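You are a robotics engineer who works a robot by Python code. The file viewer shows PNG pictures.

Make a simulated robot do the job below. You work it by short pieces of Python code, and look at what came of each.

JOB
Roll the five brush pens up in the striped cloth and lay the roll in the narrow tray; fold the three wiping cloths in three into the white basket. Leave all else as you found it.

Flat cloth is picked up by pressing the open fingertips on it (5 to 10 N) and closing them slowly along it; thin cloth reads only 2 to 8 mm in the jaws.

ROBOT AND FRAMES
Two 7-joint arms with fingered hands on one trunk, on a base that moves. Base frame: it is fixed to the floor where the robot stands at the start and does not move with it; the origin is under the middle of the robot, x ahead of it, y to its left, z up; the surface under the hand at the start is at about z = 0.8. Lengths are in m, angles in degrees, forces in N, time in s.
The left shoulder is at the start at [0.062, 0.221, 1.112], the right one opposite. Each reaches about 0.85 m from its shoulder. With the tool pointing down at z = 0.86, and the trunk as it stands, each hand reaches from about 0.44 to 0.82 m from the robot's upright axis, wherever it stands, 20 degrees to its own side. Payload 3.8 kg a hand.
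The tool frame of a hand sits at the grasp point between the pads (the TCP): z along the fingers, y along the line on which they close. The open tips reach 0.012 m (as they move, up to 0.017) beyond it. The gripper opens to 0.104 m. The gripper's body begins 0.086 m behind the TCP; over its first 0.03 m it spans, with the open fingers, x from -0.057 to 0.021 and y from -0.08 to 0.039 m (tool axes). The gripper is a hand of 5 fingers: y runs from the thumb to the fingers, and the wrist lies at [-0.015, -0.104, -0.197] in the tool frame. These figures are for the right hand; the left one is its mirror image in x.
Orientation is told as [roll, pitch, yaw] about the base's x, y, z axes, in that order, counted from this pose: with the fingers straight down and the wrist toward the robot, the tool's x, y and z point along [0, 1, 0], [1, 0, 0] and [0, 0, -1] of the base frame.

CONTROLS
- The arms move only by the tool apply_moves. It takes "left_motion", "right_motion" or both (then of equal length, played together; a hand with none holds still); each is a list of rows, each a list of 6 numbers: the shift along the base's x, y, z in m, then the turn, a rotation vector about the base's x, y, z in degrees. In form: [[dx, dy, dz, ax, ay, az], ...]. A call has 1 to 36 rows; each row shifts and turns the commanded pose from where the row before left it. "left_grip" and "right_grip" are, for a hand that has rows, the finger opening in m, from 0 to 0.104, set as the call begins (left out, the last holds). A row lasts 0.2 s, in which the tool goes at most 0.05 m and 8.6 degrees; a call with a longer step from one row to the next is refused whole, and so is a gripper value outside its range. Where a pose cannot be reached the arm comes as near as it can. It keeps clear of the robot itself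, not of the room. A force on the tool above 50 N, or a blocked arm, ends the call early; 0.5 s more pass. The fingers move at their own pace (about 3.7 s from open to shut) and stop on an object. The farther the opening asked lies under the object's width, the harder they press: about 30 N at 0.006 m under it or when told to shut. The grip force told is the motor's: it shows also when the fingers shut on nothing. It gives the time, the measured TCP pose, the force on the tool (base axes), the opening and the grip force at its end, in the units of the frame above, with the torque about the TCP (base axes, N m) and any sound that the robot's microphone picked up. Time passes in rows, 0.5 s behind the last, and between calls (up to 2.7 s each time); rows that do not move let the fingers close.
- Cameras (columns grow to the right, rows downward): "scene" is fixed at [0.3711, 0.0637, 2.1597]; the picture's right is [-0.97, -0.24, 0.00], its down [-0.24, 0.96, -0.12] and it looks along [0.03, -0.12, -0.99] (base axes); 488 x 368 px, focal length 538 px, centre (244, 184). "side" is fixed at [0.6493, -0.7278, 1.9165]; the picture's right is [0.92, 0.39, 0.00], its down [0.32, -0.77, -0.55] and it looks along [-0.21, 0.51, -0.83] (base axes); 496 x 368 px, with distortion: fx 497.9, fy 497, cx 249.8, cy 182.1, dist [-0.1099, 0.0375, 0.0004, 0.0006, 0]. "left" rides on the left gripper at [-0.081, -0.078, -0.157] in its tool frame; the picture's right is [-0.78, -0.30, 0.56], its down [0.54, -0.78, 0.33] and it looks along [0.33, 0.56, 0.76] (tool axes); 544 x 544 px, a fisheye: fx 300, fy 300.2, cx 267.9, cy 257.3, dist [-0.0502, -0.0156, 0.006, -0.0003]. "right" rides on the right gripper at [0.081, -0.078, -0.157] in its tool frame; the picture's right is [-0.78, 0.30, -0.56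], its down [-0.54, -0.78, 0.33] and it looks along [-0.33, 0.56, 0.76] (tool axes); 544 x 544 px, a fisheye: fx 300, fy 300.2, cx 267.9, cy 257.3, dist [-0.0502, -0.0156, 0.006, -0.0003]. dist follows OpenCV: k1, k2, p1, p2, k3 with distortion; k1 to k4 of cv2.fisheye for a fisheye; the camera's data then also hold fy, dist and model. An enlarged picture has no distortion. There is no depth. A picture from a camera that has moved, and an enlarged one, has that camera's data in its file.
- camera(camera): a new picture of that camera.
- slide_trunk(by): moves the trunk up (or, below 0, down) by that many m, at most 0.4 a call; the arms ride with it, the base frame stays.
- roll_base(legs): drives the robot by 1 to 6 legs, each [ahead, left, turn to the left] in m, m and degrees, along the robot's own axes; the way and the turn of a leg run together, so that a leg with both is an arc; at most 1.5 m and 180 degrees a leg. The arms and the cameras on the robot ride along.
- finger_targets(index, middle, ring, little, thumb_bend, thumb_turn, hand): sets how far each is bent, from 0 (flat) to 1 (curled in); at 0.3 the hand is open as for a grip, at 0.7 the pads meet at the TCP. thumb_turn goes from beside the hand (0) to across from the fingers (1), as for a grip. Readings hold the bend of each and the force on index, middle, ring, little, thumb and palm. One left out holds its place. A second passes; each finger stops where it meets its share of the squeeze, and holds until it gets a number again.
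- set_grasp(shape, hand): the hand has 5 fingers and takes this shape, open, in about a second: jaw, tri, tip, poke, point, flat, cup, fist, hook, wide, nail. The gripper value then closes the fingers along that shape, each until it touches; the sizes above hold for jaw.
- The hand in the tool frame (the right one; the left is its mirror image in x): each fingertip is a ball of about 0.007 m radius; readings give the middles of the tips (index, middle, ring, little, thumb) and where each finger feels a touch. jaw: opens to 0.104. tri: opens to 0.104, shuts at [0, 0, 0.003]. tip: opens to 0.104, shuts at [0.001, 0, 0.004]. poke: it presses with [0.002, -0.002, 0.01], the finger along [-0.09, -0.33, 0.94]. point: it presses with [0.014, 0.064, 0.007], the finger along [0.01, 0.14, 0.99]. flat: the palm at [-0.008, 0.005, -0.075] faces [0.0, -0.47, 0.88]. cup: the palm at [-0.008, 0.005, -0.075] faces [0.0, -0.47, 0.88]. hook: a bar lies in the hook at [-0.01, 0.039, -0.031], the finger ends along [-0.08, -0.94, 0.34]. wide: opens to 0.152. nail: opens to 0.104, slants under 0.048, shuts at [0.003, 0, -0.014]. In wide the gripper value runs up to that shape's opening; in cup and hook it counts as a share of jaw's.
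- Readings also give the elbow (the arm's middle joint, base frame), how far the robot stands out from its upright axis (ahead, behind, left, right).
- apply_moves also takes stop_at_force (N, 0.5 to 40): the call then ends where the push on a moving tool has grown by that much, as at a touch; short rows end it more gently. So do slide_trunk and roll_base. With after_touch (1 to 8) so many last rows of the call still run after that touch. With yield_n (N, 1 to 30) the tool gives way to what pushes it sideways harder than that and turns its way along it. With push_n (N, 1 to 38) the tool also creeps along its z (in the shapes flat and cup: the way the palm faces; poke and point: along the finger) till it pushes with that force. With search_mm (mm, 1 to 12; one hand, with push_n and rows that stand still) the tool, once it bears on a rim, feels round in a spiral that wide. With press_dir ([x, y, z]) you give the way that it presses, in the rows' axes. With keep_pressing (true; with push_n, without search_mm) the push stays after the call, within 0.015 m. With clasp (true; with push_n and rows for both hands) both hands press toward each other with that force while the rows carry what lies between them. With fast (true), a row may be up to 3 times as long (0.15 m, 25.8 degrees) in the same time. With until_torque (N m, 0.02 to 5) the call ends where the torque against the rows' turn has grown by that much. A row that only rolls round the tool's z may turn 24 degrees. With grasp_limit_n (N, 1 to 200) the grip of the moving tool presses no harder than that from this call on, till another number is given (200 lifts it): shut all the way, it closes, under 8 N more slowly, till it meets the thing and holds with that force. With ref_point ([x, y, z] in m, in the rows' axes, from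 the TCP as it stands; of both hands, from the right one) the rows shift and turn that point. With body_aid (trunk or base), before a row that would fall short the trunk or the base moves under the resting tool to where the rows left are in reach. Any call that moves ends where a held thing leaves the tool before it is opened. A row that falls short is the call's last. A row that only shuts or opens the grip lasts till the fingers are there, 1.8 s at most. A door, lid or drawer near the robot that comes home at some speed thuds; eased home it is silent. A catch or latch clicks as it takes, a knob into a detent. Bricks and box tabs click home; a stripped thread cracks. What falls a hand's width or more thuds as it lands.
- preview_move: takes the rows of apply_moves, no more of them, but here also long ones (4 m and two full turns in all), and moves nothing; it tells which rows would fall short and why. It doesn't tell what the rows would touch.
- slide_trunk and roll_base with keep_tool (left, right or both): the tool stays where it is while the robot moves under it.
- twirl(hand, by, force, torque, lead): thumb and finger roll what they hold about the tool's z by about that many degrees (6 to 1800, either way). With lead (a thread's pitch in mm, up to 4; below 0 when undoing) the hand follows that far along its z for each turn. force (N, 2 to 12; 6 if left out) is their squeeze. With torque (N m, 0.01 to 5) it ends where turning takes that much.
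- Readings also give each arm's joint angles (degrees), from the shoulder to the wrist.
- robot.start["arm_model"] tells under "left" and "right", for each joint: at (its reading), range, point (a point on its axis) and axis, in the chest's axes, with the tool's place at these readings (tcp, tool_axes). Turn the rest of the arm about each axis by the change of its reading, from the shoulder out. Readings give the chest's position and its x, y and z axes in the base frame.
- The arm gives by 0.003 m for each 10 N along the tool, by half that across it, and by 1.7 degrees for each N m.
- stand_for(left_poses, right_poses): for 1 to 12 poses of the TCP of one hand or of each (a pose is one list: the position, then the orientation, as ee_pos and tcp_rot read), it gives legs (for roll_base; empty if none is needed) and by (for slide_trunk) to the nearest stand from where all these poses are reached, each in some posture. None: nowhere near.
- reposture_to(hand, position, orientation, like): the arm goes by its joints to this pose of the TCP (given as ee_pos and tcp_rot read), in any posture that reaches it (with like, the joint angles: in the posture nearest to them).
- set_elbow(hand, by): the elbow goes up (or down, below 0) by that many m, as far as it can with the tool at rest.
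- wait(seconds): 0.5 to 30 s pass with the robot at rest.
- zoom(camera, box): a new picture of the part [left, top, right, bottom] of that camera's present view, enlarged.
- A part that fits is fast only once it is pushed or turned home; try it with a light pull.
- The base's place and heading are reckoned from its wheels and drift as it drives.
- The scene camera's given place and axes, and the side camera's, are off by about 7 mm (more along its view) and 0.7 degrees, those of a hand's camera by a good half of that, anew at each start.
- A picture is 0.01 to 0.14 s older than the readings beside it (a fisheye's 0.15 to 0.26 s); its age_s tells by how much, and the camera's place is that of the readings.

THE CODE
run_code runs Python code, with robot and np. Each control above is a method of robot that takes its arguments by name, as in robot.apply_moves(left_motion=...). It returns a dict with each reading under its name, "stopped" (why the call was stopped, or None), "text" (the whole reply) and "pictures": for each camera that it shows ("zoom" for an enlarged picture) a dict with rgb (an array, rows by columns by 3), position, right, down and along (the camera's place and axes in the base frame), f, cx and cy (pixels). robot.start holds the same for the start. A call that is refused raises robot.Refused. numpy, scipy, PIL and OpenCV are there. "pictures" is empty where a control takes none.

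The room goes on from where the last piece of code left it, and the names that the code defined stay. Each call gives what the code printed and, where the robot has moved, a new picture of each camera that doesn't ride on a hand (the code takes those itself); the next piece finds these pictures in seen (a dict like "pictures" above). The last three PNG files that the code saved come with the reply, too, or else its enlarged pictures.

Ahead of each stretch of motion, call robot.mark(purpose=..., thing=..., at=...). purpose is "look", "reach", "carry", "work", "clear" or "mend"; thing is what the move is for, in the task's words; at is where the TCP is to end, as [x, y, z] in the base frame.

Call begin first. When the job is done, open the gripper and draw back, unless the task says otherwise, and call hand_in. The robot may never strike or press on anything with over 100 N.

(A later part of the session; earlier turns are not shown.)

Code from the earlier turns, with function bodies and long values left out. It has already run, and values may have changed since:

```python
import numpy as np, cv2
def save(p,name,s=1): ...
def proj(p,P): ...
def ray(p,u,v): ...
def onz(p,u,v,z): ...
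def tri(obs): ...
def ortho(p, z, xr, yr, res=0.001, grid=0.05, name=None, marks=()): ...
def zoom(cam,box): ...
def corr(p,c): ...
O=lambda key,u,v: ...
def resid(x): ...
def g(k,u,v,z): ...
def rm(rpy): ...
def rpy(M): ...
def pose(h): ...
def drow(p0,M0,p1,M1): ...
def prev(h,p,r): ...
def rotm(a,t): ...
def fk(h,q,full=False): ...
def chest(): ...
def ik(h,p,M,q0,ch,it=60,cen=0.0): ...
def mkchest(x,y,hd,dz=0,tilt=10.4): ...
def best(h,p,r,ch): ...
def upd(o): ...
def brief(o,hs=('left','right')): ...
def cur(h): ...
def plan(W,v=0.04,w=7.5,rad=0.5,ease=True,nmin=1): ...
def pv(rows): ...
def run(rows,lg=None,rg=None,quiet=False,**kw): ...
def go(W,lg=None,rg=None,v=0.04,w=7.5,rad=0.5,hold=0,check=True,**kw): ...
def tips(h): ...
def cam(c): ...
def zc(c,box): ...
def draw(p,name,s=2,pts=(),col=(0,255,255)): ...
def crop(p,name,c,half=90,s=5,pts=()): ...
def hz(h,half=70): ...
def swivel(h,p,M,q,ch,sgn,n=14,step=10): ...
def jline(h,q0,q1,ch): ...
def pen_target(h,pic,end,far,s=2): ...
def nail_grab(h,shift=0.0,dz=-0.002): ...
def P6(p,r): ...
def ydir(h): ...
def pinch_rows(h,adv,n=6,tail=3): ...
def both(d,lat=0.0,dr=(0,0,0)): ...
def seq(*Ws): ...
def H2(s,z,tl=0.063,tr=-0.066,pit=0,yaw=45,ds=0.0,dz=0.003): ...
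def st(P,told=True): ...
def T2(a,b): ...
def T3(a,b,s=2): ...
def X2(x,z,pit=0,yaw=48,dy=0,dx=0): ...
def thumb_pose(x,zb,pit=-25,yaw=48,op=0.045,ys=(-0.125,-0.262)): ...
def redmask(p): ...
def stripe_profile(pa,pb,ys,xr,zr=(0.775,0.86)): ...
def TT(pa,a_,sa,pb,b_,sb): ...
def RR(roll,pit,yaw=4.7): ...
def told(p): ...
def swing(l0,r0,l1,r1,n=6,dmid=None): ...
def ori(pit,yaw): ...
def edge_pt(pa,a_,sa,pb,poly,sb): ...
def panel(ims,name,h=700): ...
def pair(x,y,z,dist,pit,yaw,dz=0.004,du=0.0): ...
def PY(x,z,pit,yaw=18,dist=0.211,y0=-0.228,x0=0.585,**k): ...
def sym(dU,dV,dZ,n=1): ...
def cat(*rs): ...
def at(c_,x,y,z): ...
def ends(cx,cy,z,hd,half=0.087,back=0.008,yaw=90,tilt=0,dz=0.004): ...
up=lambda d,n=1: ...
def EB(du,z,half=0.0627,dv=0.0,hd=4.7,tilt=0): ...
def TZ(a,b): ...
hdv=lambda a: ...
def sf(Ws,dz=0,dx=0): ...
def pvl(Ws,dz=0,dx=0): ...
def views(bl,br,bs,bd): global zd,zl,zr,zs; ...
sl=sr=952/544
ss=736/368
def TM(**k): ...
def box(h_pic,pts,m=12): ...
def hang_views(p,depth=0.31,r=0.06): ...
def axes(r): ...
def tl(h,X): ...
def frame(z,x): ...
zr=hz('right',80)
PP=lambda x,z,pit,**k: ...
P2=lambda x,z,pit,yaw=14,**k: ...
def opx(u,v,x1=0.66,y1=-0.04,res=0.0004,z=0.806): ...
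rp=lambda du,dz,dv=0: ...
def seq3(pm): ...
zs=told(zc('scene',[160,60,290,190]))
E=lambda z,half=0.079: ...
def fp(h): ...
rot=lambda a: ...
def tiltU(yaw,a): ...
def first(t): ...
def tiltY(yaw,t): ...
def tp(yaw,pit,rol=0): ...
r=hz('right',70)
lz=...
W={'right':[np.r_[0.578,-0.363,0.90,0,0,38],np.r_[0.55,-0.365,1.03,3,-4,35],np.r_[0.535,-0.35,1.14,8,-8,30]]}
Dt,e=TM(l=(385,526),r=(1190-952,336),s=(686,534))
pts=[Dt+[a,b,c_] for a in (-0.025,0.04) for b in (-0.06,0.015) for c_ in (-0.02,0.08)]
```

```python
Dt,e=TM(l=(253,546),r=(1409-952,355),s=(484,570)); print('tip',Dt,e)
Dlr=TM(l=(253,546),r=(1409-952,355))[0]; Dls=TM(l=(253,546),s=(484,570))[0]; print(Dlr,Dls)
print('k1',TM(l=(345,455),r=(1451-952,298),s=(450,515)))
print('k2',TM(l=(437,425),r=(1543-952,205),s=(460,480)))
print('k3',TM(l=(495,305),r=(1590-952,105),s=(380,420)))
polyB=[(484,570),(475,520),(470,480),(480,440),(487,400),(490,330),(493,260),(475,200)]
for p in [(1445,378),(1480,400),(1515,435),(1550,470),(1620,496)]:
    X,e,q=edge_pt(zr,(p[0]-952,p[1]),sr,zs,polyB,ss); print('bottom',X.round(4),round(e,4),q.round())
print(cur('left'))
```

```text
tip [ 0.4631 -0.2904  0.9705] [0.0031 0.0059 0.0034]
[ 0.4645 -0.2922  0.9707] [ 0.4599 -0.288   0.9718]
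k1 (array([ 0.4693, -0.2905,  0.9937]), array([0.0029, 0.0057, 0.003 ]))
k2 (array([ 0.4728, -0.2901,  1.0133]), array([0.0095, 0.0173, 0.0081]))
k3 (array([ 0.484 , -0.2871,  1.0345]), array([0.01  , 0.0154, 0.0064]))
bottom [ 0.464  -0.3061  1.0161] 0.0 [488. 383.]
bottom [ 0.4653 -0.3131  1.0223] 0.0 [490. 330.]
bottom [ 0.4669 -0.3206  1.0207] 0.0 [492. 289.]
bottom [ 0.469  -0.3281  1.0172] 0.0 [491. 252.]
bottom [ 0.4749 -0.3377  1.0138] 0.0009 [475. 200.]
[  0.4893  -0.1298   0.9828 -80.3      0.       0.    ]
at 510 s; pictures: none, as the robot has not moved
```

```python
for z in (0.96,0.97): print([onz(zs,u/ss,v/ss,z).round(3) for u,v in [(484,570),(470,480),(487,400),(493,260)]])
zz=np.array([0.18,-0.97,-0.14]); zz/=np.linalg.norm(zz)
xx=-np.array([0.2,0.0,0.98]); xx-=zz*(xx@zz); xx/=np.linalg.norm(xx); yy=np.cross(zz,xx)
RL=rpy(np.c_[xx,yy,zz]); print(RL,yy)
G=np.array([0.472,-0.310,0.989])
t=pvl([{'left':np.r_[G-zz*0.05,RL]},{'left':np.r_[G,RL]},{'left':[0.53,-0.24,1.05,-45,0,10]},{'left':[0.57,-0.21,1.17,22,-10,10]}]); print(t)
```

```text
[array([ 0.461, -0.291,  0.96 ]), array([ 0.467, -0.307,  0.96 ]), array([ 0.468, -0.321,  0.96 ]), array([ 0.473, -0.347,  0.96 ])]
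[array([ 0.46 , -0.288,  0.97 ]), array([ 0.467, -0.304,  0.97 ]), array([ 0.467, -0.318,  0.97 ]), array([ 0.472, -0.343,  0.97 ])]
[-81.763   11.2836  12.1351] [ 0.9588  0.2062 -0.1957]
every row is in reach
left fingertips at the last pose, as now bent (base frame): [[0.59, -0.21, 1.167], [0.587, -0.194, 1.173], [0.583, -0.181, 1.184], [0.581, -0.172, 1.201], [0.551, -0.211, 1.163]]
at 510 s; pictures: scene, side
```

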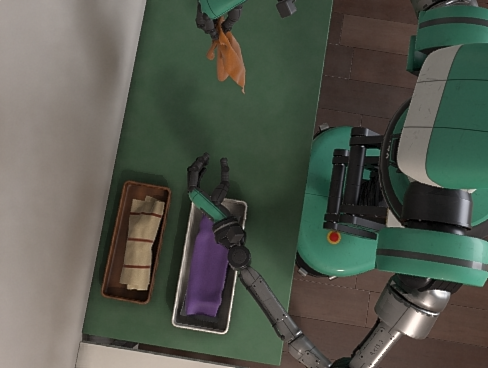

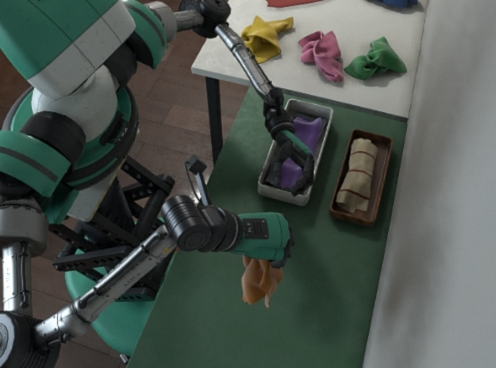

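```python
robot.mark(purpose='reach',thing='orange wiping cloth',at=[float(v) for v in G])
o=go({'left':[np.r_[G-zz*0.085,RL],np.r_[G-zz*0.035,RL]]},lg=0.046,v=0.03)
pts=[G+[a,b,c_] for a in (-0.04,0.04) for b in (-0.03,0.05) for c_ in (-0.04,0.04)]
views(box(cam('left'),pts,2),box(cam('right'),pts,2),box(cam('scene'),pts,2),box(cam('side'),pts,2))
print(tips('left').round(4))
```

```text
preview 7 rows: every row is in reach
t 512.7 stopped: None
  left p [0.4657, -0.2747, 0.9935] r [-81.8, 11.2, 12.0] F [0.0, 0.0, -1.3] gap 0.0433 gf 0.0 ff [0.0, 0.0, 0.0, 0.0, 0.0, 0.0] q [82.2, 45.3, -102.9, 126.7, 163.8, 37.0, 6.5]
  | left joints allow a turn about the tool's z of: [300.0, 0.0]
[[ 0.4961 -0.2732  0.9931]
 [ 0.4929 -0.2708  0.9761]
 [ 0.4897 -0.2667  0.9609]
 [ 0.486  -0.2521  0.9472]
 [ 0.4361 -0.2834  0.9989]]
at 513 s; pictures: scene, side, a.png, b.png
```

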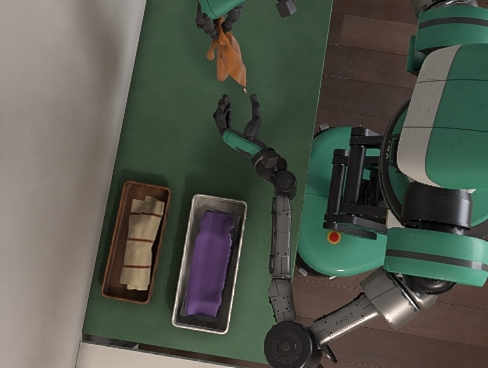

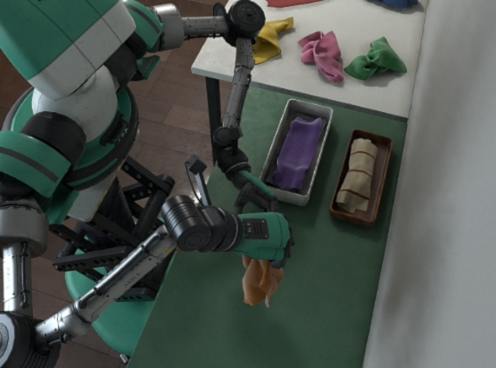

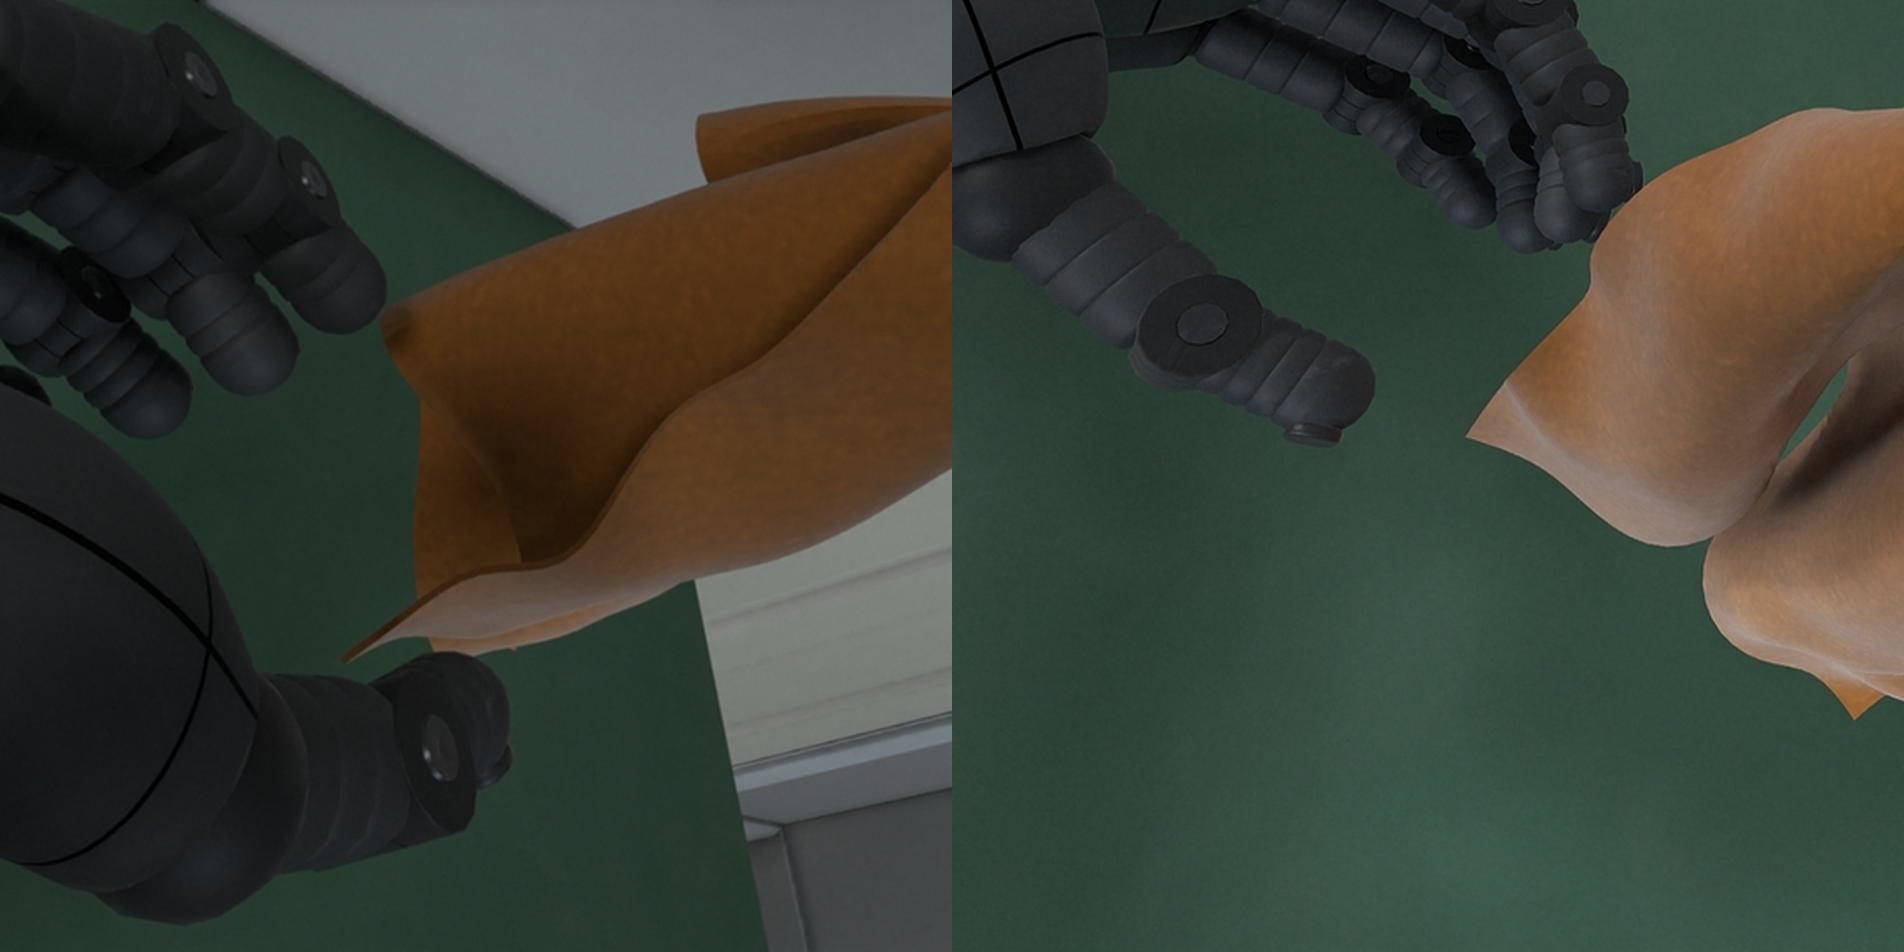

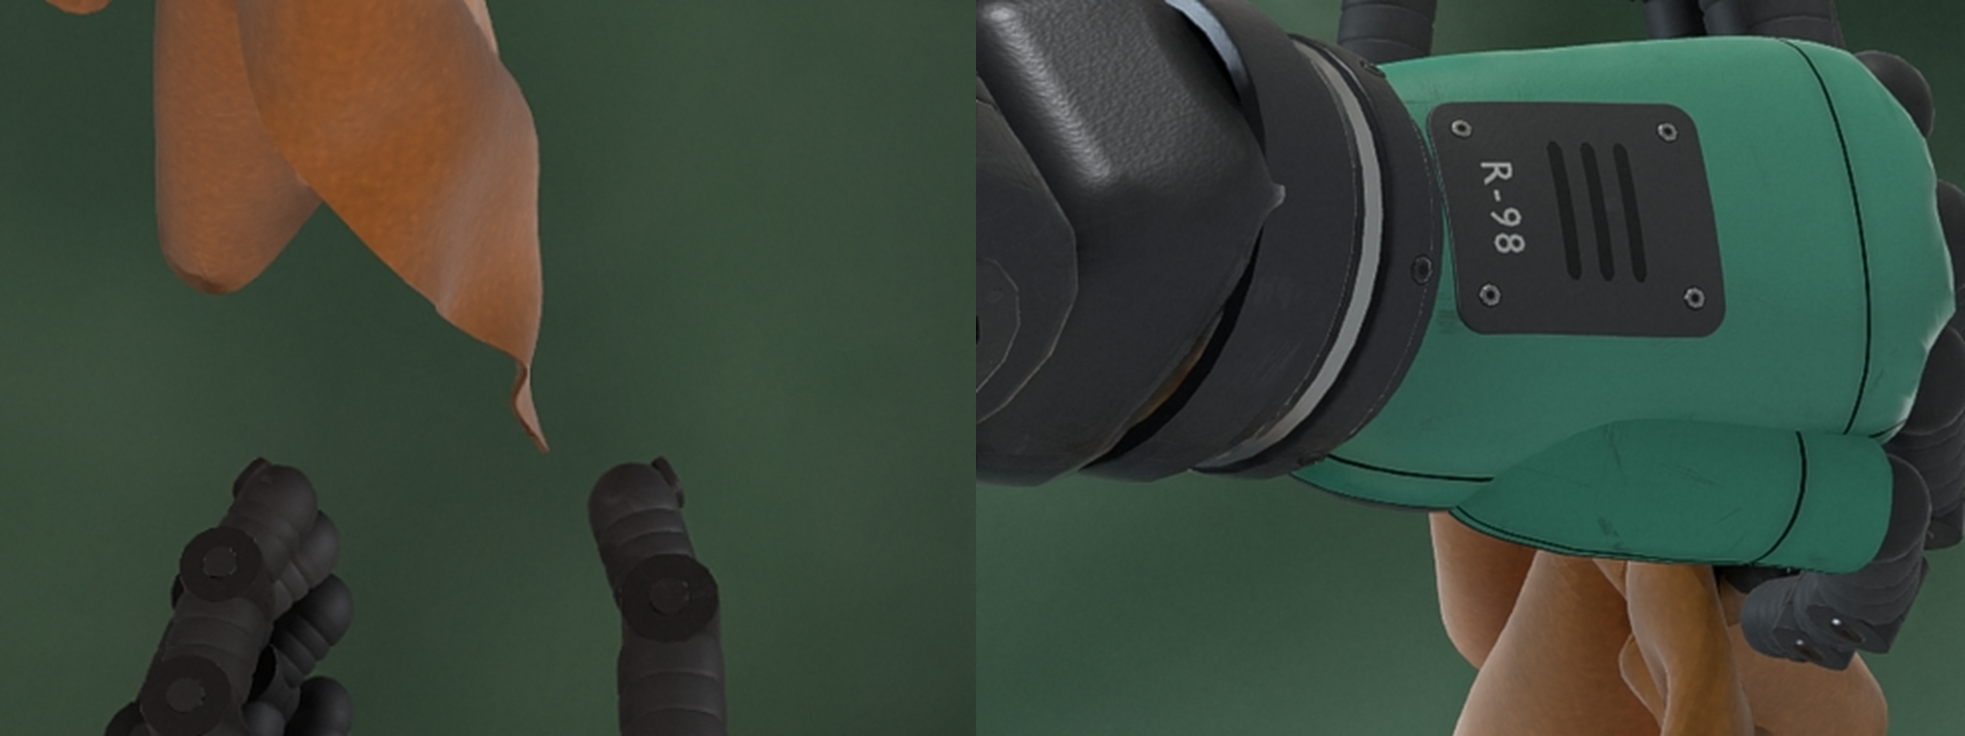

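```python
T=tips('left')
def rel(l_,r_,s_):
    return TM(l=l_,r=(r_[0]-952,r_[1]))[0],TM(l=l_,s=s_)[0],TM(l=l_,r=(r_[0]-952,r_[1]),s=s_)[0]
th=rel((462,700),(1330,385),(633,505)); ix=rel((335,283),(1597,175),(277,503)); tp_=rel((345,661),(1466,436),(548,450)); k1=rel((465,575),(1506,381),(515,403))
for k in range(3):
    off=((T[4]-th[k])+(T[0]-ix[k]))/2
    print('offs',(T[4]-th[k]).round(4),(T[0]-ix[k]).round(4),'tip',(tp_[k]+off).round(4),'tool',tl('left',tp_[k]+off).round(4),'k1',tl('left',k1[k]+off).round(4))
```

```text
offs [-0.007  -0.0019 -0.0027] [-0.0039 -0.0038 -0.0005] tip [ 0.4546 -0.2993  0.9676] tool [ 0.0251 -0.0107  0.0256] k1 [ 0.0016 -0.0089  0.0229]
offs [-0.0007 -0.0074 -0.0067] [ 0.0005 -0.0058  0.    ] tip [ 0.4547 -0.2993  0.9686] tool [ 0.0241 -0.0107  0.0255] k1 [ 0.0019 -0.0092  0.0236]
offs [-0.0052 -0.004  -0.0027] [-0.0029 -0.0056 -0.0004] tip [ 0.4548 -0.2996  0.9678] tool [ 0.0249 -0.0105  0.0259] k1 [ 0.0012 -0.0091  0.023 ]
at 513 s; pictures: none, as the robot has not moved
```

```python
c=cur('left'); G2=c[:3]+rm(c[3:])@np.array([0.006,-0.008,0.040])
o=go({'left':[np.r_[G2,RL]]},v=0.016)
o=run({'left':[[0]*6]*11},lg=0.0,grasp_limit_n=18)
pts=[G2+[a,b,c_] for a in (-0.04,0.04) for b in (-0.04,0.04) for c_ in (-0.04,0.04)]
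views(box(cam('left'),pts,2),box(cam('right'),pts,2),box(cam('scene'),pts,2),box(cam('side'),pts,2))
```

```text
preview 4 rows: every row is in reach
t 514.1 stopped: None
  left p [0.4647, -0.3148, 0.9836] r [-81.8, 11.2, 12.0] F [0.2, 0.1, -1.3] gap 0.0433 gf 0.0 ff [0.0, 0.1, 0.0, 0.0, 0.0, 0.0] q [82.6, 36.4, -104.8, 122.7, 163.1, 42.2, 8.6]
  | left joints allow a turn about the tool's z of: [360.0, 0.0]
t 518.4 stopped: None
  left p [0.4641, -0.3151, 0.9836] r [-81.7, 11.2, 12.0] F [0.0, 0.2, -1.5] gap 0.0 gf 18.0 ff [0.0, 0.1, 0.0, 0.0, 0.0, 0.0] q [82.7, 36.3, -104.9, 122.8, 163.2, 42.3, 8.6]
  | left joints allow a turn about the tool's z of: [360.0, 0.0]
at 519 s; pictures: scene, side, a.png, b.png
```

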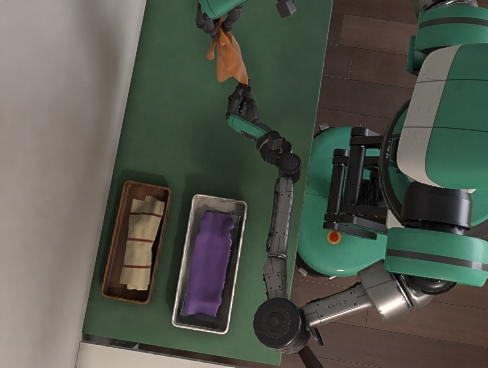

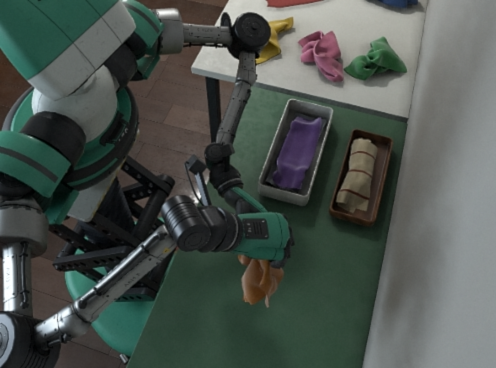

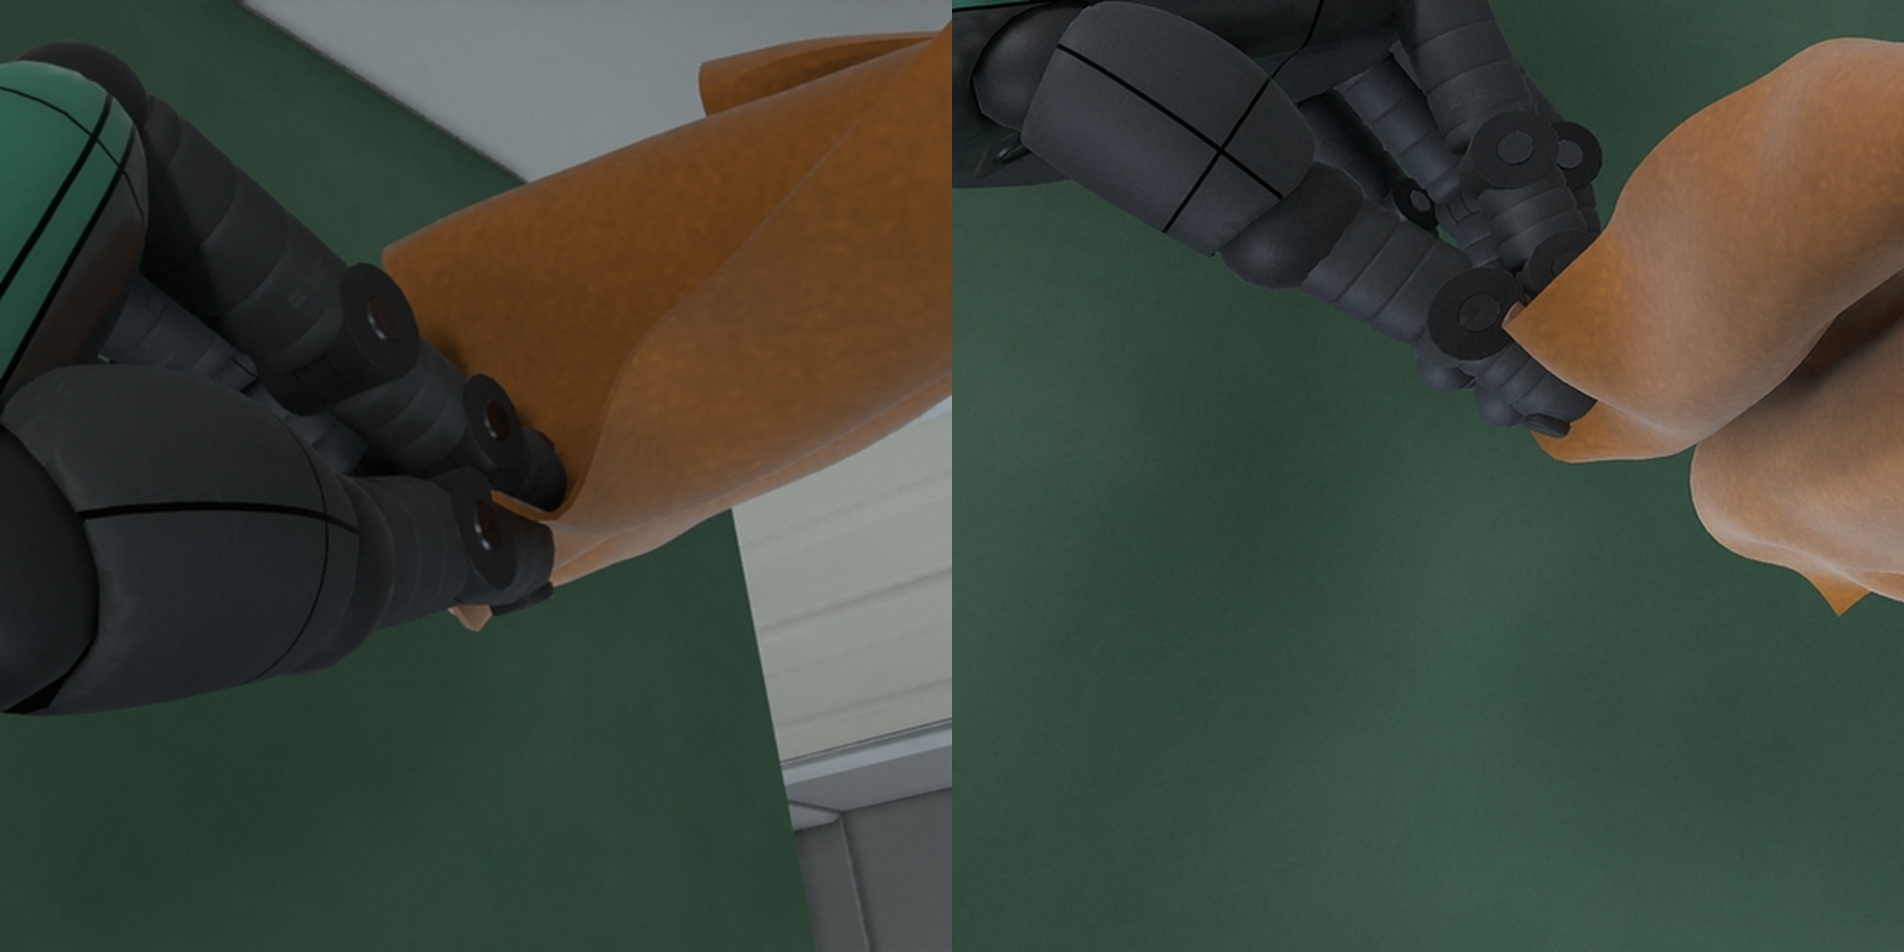

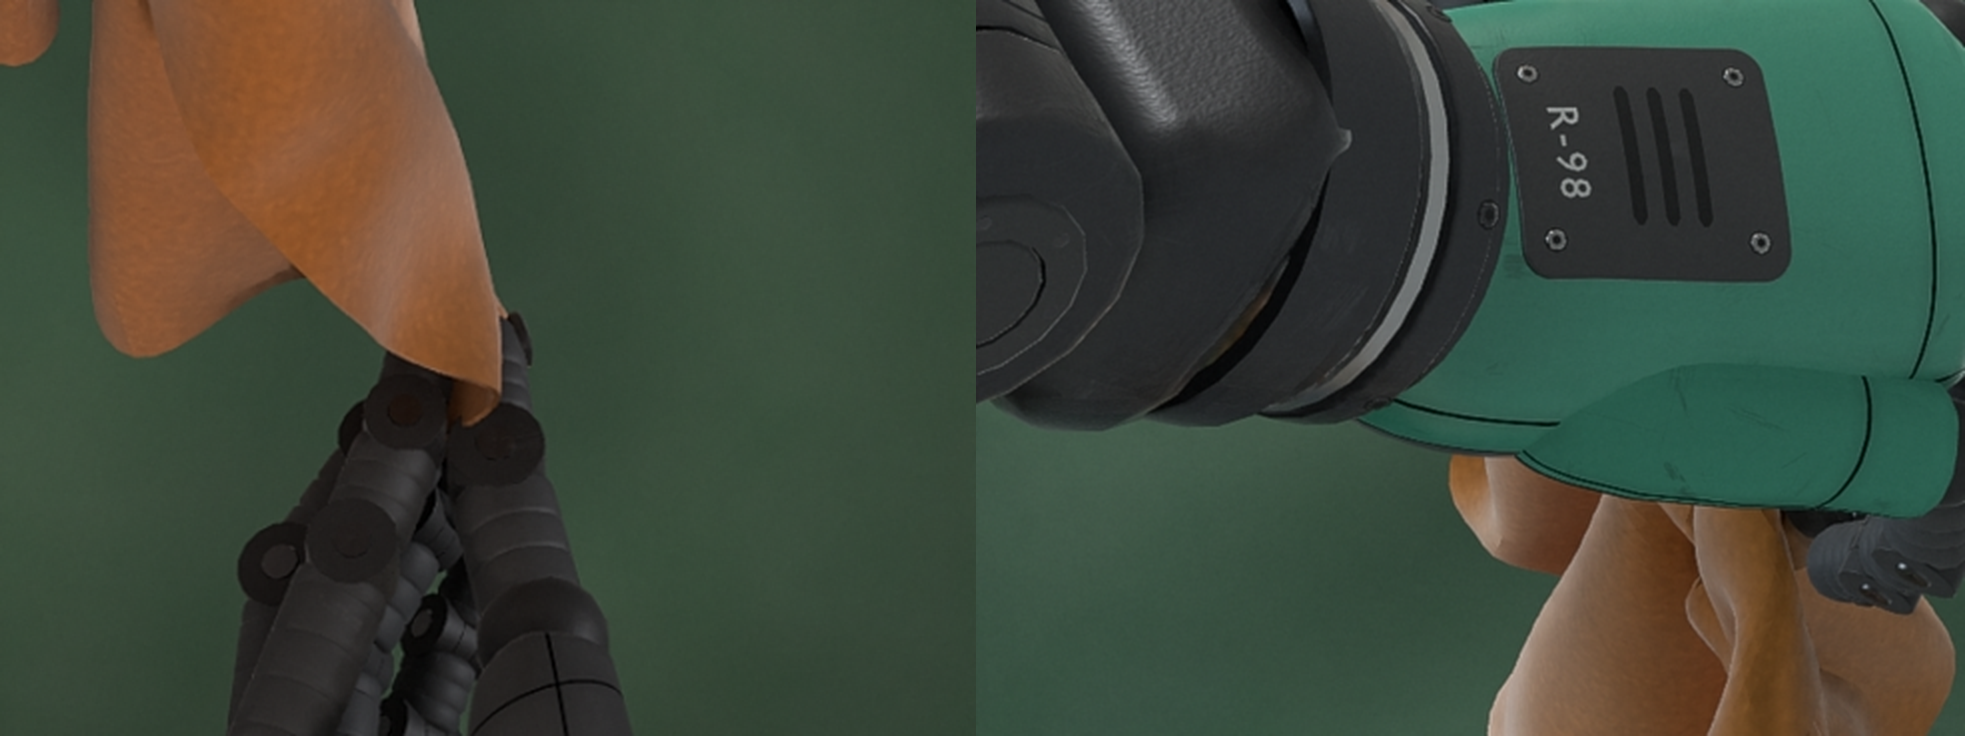

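```python
def spheres(h,p):
    s=1 if h=='right' else -1
    L=[([0.081,-0.078,-0.157],0.028),([0.045,-0.09,-0.175],0.018),([-0.015,-0.104,-0.197],0.05),([-0.015,-0.06,-0.15],0.045),([-0.015,-0.02,-0.11],0.04),([-0.015,0.02,-0.07],0.04),([0,-0.04,-0.05],0.02),([-0.015,0.02,-0.02],0.03)]
    R_=rm(p[3:]); return [(p[:3]+R_@(np.array(c_)*[s,1,1]),r_) for c_,r_ in L]
def clear(pl,pr): return min(np.linalg.norm(a-b)-ra-rb for a,ra in spheres('left',pl) for b,rb in spheres('right',pr))
l0,r0=cur('left'),cur('right'); print('now',clear(l0,r0))
l1=np.array([0.555,-0.225,1.14,-20,-5,10]); r1=np.array([0.525,-0.38,1.115,0,-5,45.])
W=swing(l0,r0,l1,r1,n=6,dmid=0.006)
rows,P=plan(W,0.035,7.5)
print([round(clear(a,b),3) for a,b in zip(P['left'],P['right'])]); print([round(np.linalg.norm(a[:3]-b[:3]),3) for a,b in zip(P['left'],P['right'])]); pv(rows)
```

```text
now 0.15712019403640187
[np.float64(0.157), np.float64(0.154), np.float64(0.15), np.float64(0.146), np.float64(0.142), np.float64(0.137), np.float64(0.132), np.float64(0.12), np.float64(0.106), np.float64(0.093), np.float64(0.09)]
[np.float64(0.173), np.float64(0.17), np.float64(0.166), np.float64(0.163), np.float64(0.161), np.float64(0.159), np.float64(0.158), np.float64(0.158), np.float64(0.158), np.float64(0.159), np.float64(0.16)]
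preview 10 rows: left hand would fall short: row 4, 5, 6, 7, 8, 9 (row 4: joint 3, 5 at its end (1 is at the shoulder); short by 0.011 m and 5.0 degrees; another posture of the arm reaches the last pose; with body_aid the robot looks for a place from which the rows are in reach)
at 519 s; pictures: scene, side
```

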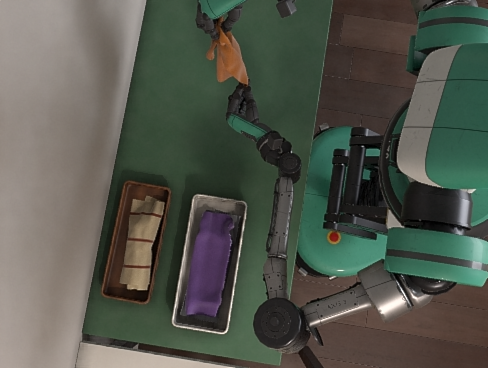

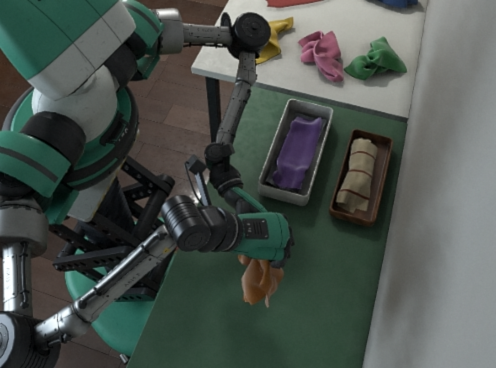

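```python
print([j['range'] for j in robot.start['arm_model']['left']['joints']] if 'joints' in robot.start['arm_model']['left'] else robot.start['arm_model']['left'])
def trial(Wl,Wr):
    W={'left':[np.array(a,float) for a in Wl],'right':[np.array(a,float) for a in Wr]}
    rows,P=plan(W,0.035,7.5)
    o=robot.preview_move(left_motion=rows['left'],right_motion=rows['right'])
    d=[np.linalg.norm(a[:3]-b[:3]) for a,b in zip(P['left'],P['right'])]
    print(len(rows['left']),'clear %.3f'%min(clear(a,b) for a,b in zip(P['left'],P['right'])),'dist %.3f-%.3f'%(min(d),max(d)),o['text'].split('\n')[0][:200])
    return W
for mid in ([0.53,-0.26,1.01,-72,-8,8],[0.52,-0.25,1.02,-70,-10,0],[0.54,-0.25,1.02,-65,0,10],[0.54,-0.25,1.02,-70,-15,15]):
    trial([mid,l1],[[0.535,-0.36,1.135,5,-6,36],r1])
```

```text
{'at': [74.15, 34.43, -55.71, 112.37, 41.74, -97.4, 58.25], 'range': [[-66.0, 170.0], [-23.0, 147.0], [-147.0, 147.0], [2.0, 144.0], [-164.0, 164.0], [-115.0, 115.0], [-172.0, 172.0]], 'point': [[0.0397, 0.1521, 0.0002], [0.0397, 0.2212, 0.0002], [0.1092, 0.2707, -0.0195], [0.2893, 0.3661, -0.0533], [0.3446, 0.2851, -0.0055], [0.4016, 0.0966, 0.0991], [0.442, 0.0964, 0.0617]], 'axis': [[0.0, -1.0, 0.0], [0.2729, 0.0, 0.962], [-0.7936, -0.5653, 0.2251], [0.0809, -0.4648, -0.8817], [-0.2556, 0.8454, -0.469], [-0.581, -0.5221, -0.6244], [-0.7334, 0.0031, 0.6798]], 'slides': [False, False, False, False, False, False, False], 'tcp': [0.5392, 0.0811, -0.0766], 'tool_axes': [[0.0055, 1.0, 0.0013], [0.9843, -0.0057, 0.1766], [0.1766, 0.0003, -0.9843]]}
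11 clear 0.090 dist 0.138-0.173 left hand would fall short: row 6, 7, 8, 9, 10 (row 6: joint 3, 5 at its end (1 is at the shoulder); short by 0.017 m and 7.0 degrees; another posture of the arm reaches the last pose; with body_aid t
12 clear 0.090 dist 0.140-0.173 left hand would fall short: row 7, 8, 9, 10, 11 (row 7: joint 3, 5 at its end (1 is at the shoulder); short by 0.007 m and 3.0 degrees; another posture of the arm reaches the last pose; with body_aid 
11 clear 0.090 dist 0.141-0.173 left hand would fall short: row 5, 6, 7, 8, 9, 10 (row 5: joint 3, 5 at its end (1 is at the shoulder); short by 0.01 m and 4.0 degrees; another posture of the arm reaches the last pose; with body_aid
12 clear 0.090 dist 0.141-0.173 left hand would fall short: row 6, 7, 8, 9, 10, 11, 12 (row 6: joint 3, 5 at its end (1 is at the shoulder); short by 0.02 m and 7.0 degrees; another posture of the arm reaches the last pose; with bod
at 519 s; pictures: scene, side
```

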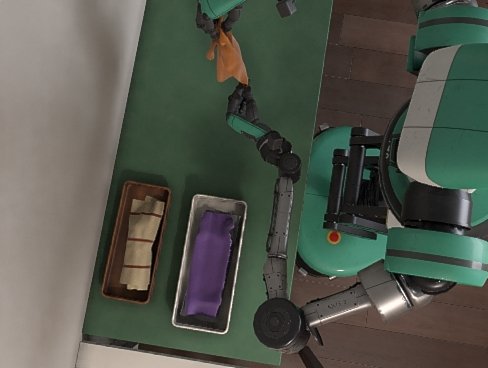

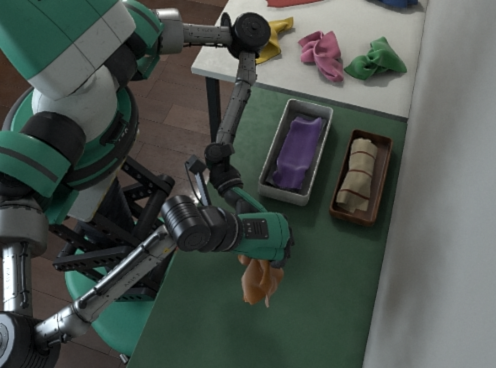

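```python
for m1,m2 in [([0.52,-0.26,1.0,-82,0,-12],[0.55,-0.225,1.07,-55,-5,-10]),
              ([0.52,-0.26,1.0,-85,0,-22],[0.55,-0.225,1.07,-55,-5,-15]),
              ([0.53,-0.25,1.01,-82,-8,-8],[0.56,-0.22,1.07,-55,-10,-8]),
              ([0.54,-0.24,1.02,-85,5,-15],[0.56,-0.22,1.07,-55,0,-15]),
              ([0.50,-0.28,1.0,-80,0,-25],[0.55,-0.225,1.07,-50,-5,-20])]:
    trial([m1,m2,l1],[[0.535,-0.355,1.135,6,-7,34],[0.53,-0.37,1.125,3,-6,40],r1])
```

```text
14 clear 0.090 dist 0.151-0.173 every row is in reach
15 clear 0.090 dist 0.151-0.173 every row is in reach
14 clear 0.090 dist 0.156-0.173 every row is in reach
14 clear 0.090 dist 0.156-0.173 every row is in reach
16 clear 0.090 dist 0.146-0.173 every row is in reach
at 519 s; pictures: scene, side
```

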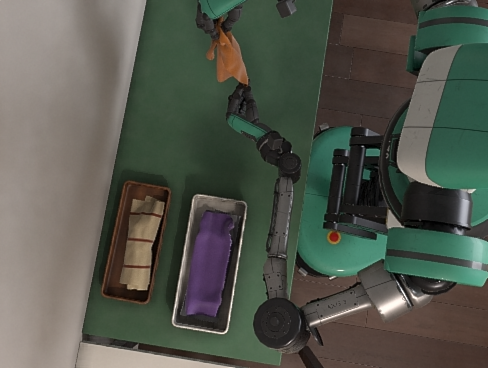

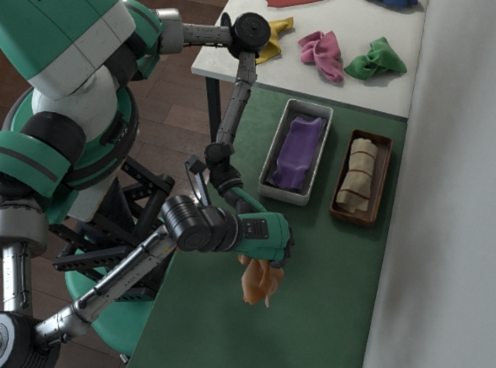

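```python
l1=np.array([0.555,-0.222,1.15,-15,-6,6]); r1=np.array([0.53,-0.375,1.10,0,-5,42.])
W=trial([[0.52,-0.26,1.0,-82,0,-12],[0.55,-0.225,1.07,-55,-5,-10],l1],[[0.535,-0.355,1.135,6,-7,34],[0.53,-0.37,1.12,3,-6,38],r1])
robot.mark(purpose='work',thing='orange wiping cloth',at=[float(v) for v in l1[:3]])
o=go(W,v=0.035,hold=1)
m=(cur('left')[:3]+cur('right')[:3])/2
hang_views(m,depth=0.28,r=0.1)
```

```text
14 clear 0.080 dist 0.149-0.173 every row is in reach
preview 15 rows: every row is in reach
t 522.2 stopped: None
  left p [0.5552, -0.2222, 1.1495] r [-15.0, -6.3, 6.3] F [-0.2, -0.4, -1.4] gap 0.0 gf 17.4 ff [0.0, 0.0, 0.0, 0.1, 0.0, 0.0] q [159.6, 10.0, -135.0, 100.1, 109.6, -36.8, 83.7]
  right p [0.53, -0.3746, 1.1002] r [0.1, -4.9, 41.9] F [0.0, 0.2, -0.1] gap 0.0 gf 20.3 ff [0.1, 0.0, 0.0, 0.1, 0.1, 0.0] q [84.8, 66.7, -55.8, 114.1, 88.4, -71.7, 9.7]
  | left joints allow a turn about the tool's z of: [150.0, -110.0] / right joints allow a turn about the tool's z of: [180.0, -160.0]
at 523 s; pictures: scene, side, a.png, b.png
```

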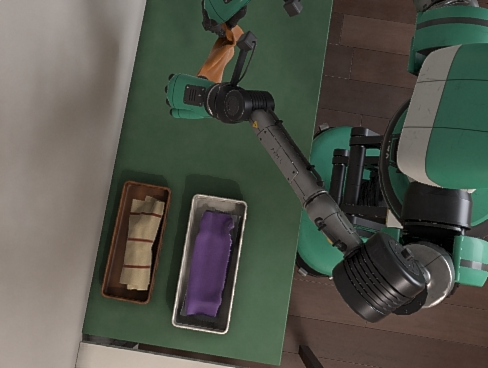

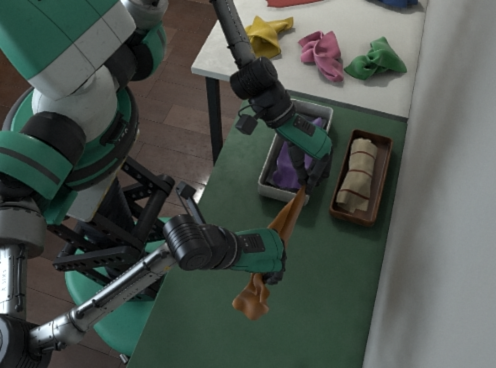

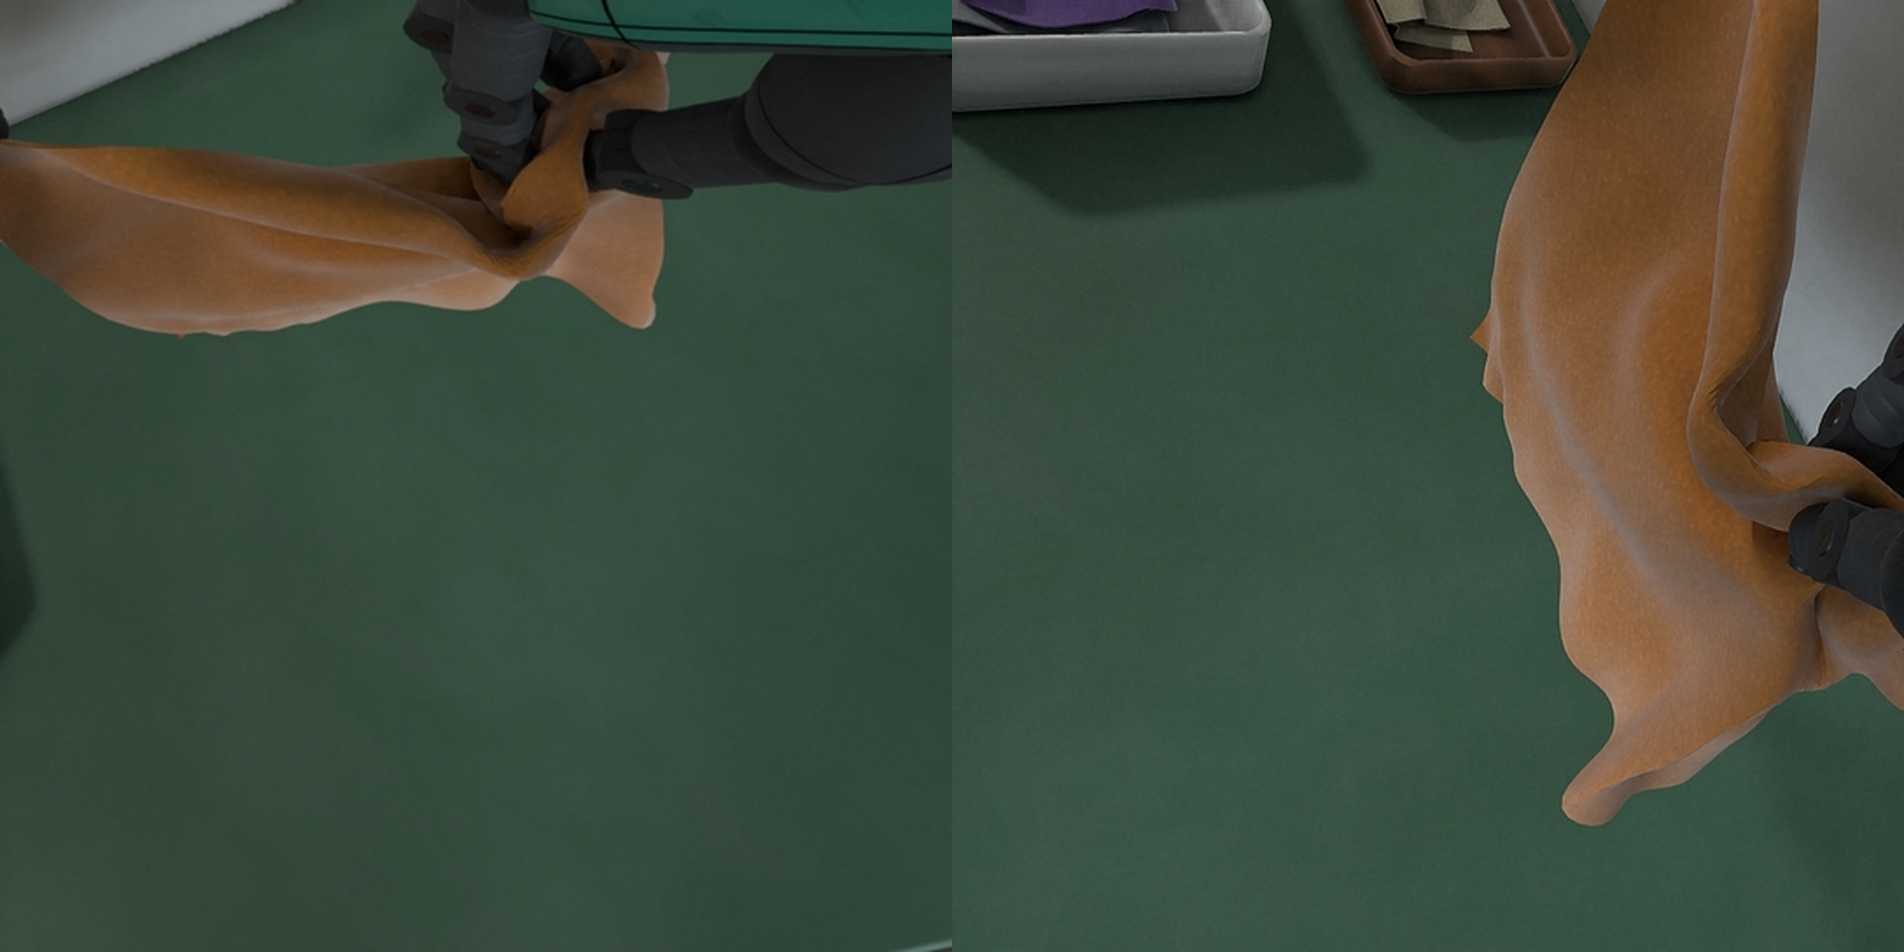

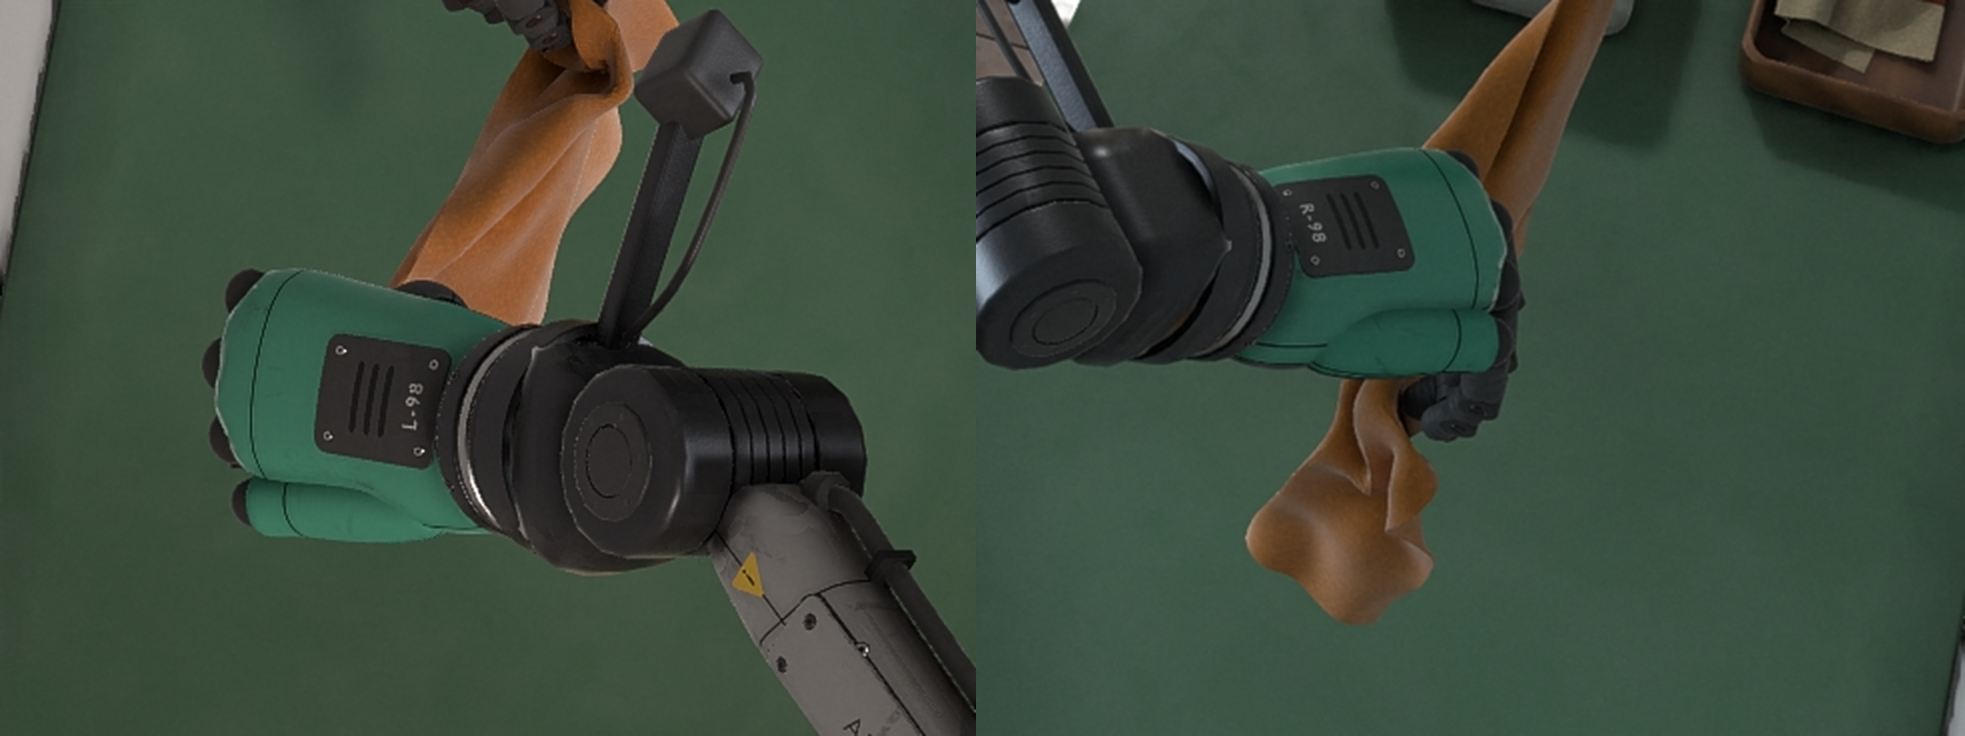

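```python
l2=np.array([0.57,-0.21,1.17,12,-10,10]); r2=np.array([0.54,-0.305,1.045,50,0,10.])
W=trial([l2],[r2])
print(pvl([{'left':l2,'right':r2},{'left':[0.57,-0.21,1.17,22,-10,10],'right':[0.51,-0.385,0.99,68,0,-10]}]).split('\n')[0])
```

```text
9 clear 0.032 dist 0.154-0.162 every row is in reach
every row is in reach
at 523 s; pictures: scene, side
```

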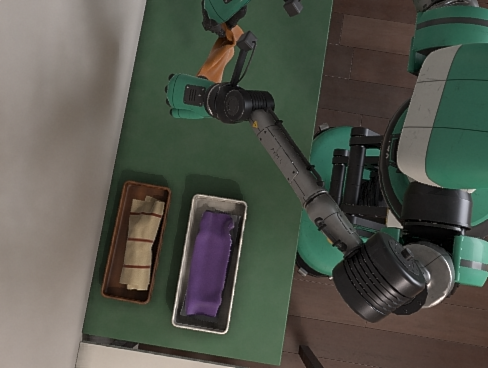

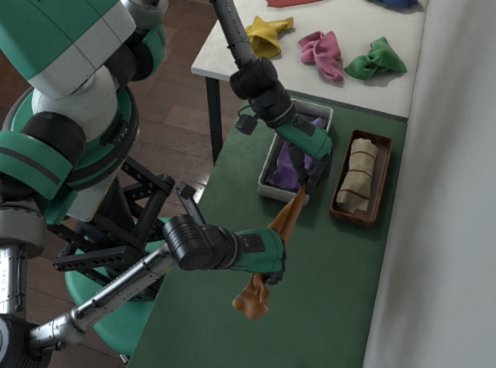

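```python
l2=np.array([0.57,-0.21,1.17,-3,-10,10]); r2=np.array([0.54,-0.305,1.045,55,0,10.])
W=trial([l2],[r2])
o=go(W,v=0.035)
robot.mark(purpose='clear',thing='orange wiping cloth',at=[0.51,-0.39,0.99])
rows,P=plan({'left':[np.array([0.57,-0.21,1.17,20,-10,10.])],'right':[np.array([0.51,-0.39,1.0,68,0,-10.])]},0.022,5)
print('clear',min(clear(a,b) for a,b in zip(P['left'],P['right'])))
rows={h:[[0]*6]*4+rows[h]+[[0]*6]*2 for h in rows}
assert pv(rows)
o=run(rows,rg=0.05)
hang_views(cur('left')[:3]+[0,-0.02,0],depth=0.33,r=0.07)
```

```text
10 clear 0.059 dist 0.154-0.162 every row is in reach
preview 10 rows: every row is in reach
t 525.5 stopped: None
  left p [0.5703, -0.2092, 1.1709] r [-3.0, -10.0, 9.8] F [0.4, 0.3, -1.5] gap 0.0 gf 18.5 ff [0.0, 0.0, 0.0, 0.0, 0.0, 0.1] q [150.4, 10.8, -122.0, 92.2, 96.0, -60.4, 83.2]
  right p [0.5404, -0.3057, 1.0447] r [54.9, -0.1, 9.8] F [0.2, -0.2, -0.2] gap 0.0 gf 19.5 ff [0.0, 0.0, 0.1, 0.1, 0.0, 0.0] q [63.8, 71.4, -56.8, 114.1, 102.0, -35.1, 44.0]
  | left joints allow a turn about the tool's z of: [140.0, -90.0] / right joints allow a turn about the tool's z of: [170.0, -180.0]
clear 0.09697638514390944
preview 12 rows: every row is in reach
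t 529.6 stopped: None
  left p [0.5693, -0.2101, 1.1697] r [20.0, -10.0, 10.4] F [0.1, 0.3, -1.4] gap 0.0 gf 18.2 ff [0.1, 0.0, 0.0, 0.0, 0.0, 0.1] q [142.6, -1.9, -115.8, 77.1, 90.3, -84.2, 71.1]
  right p [0.5092, -0.3898, 1.0001] r [68.0, 0.0, -9.8] F [0.2, -0.2, 0.2] gap 0.0503 gf 0.0 ff [0.0, 0.0, 0.1, 0.0, 0.1, 0.0] q [87.5, 94.3, -101.3, 126.5, 152.6, -2.4, 1.0]
  | left joints allow a turn about the tool's z of: [110.0, -50.0] / right joints allow a turn about the tool's z of: [0.0, 0.0]
at 531 s; pictures: scene, side, a.png, b.png
```

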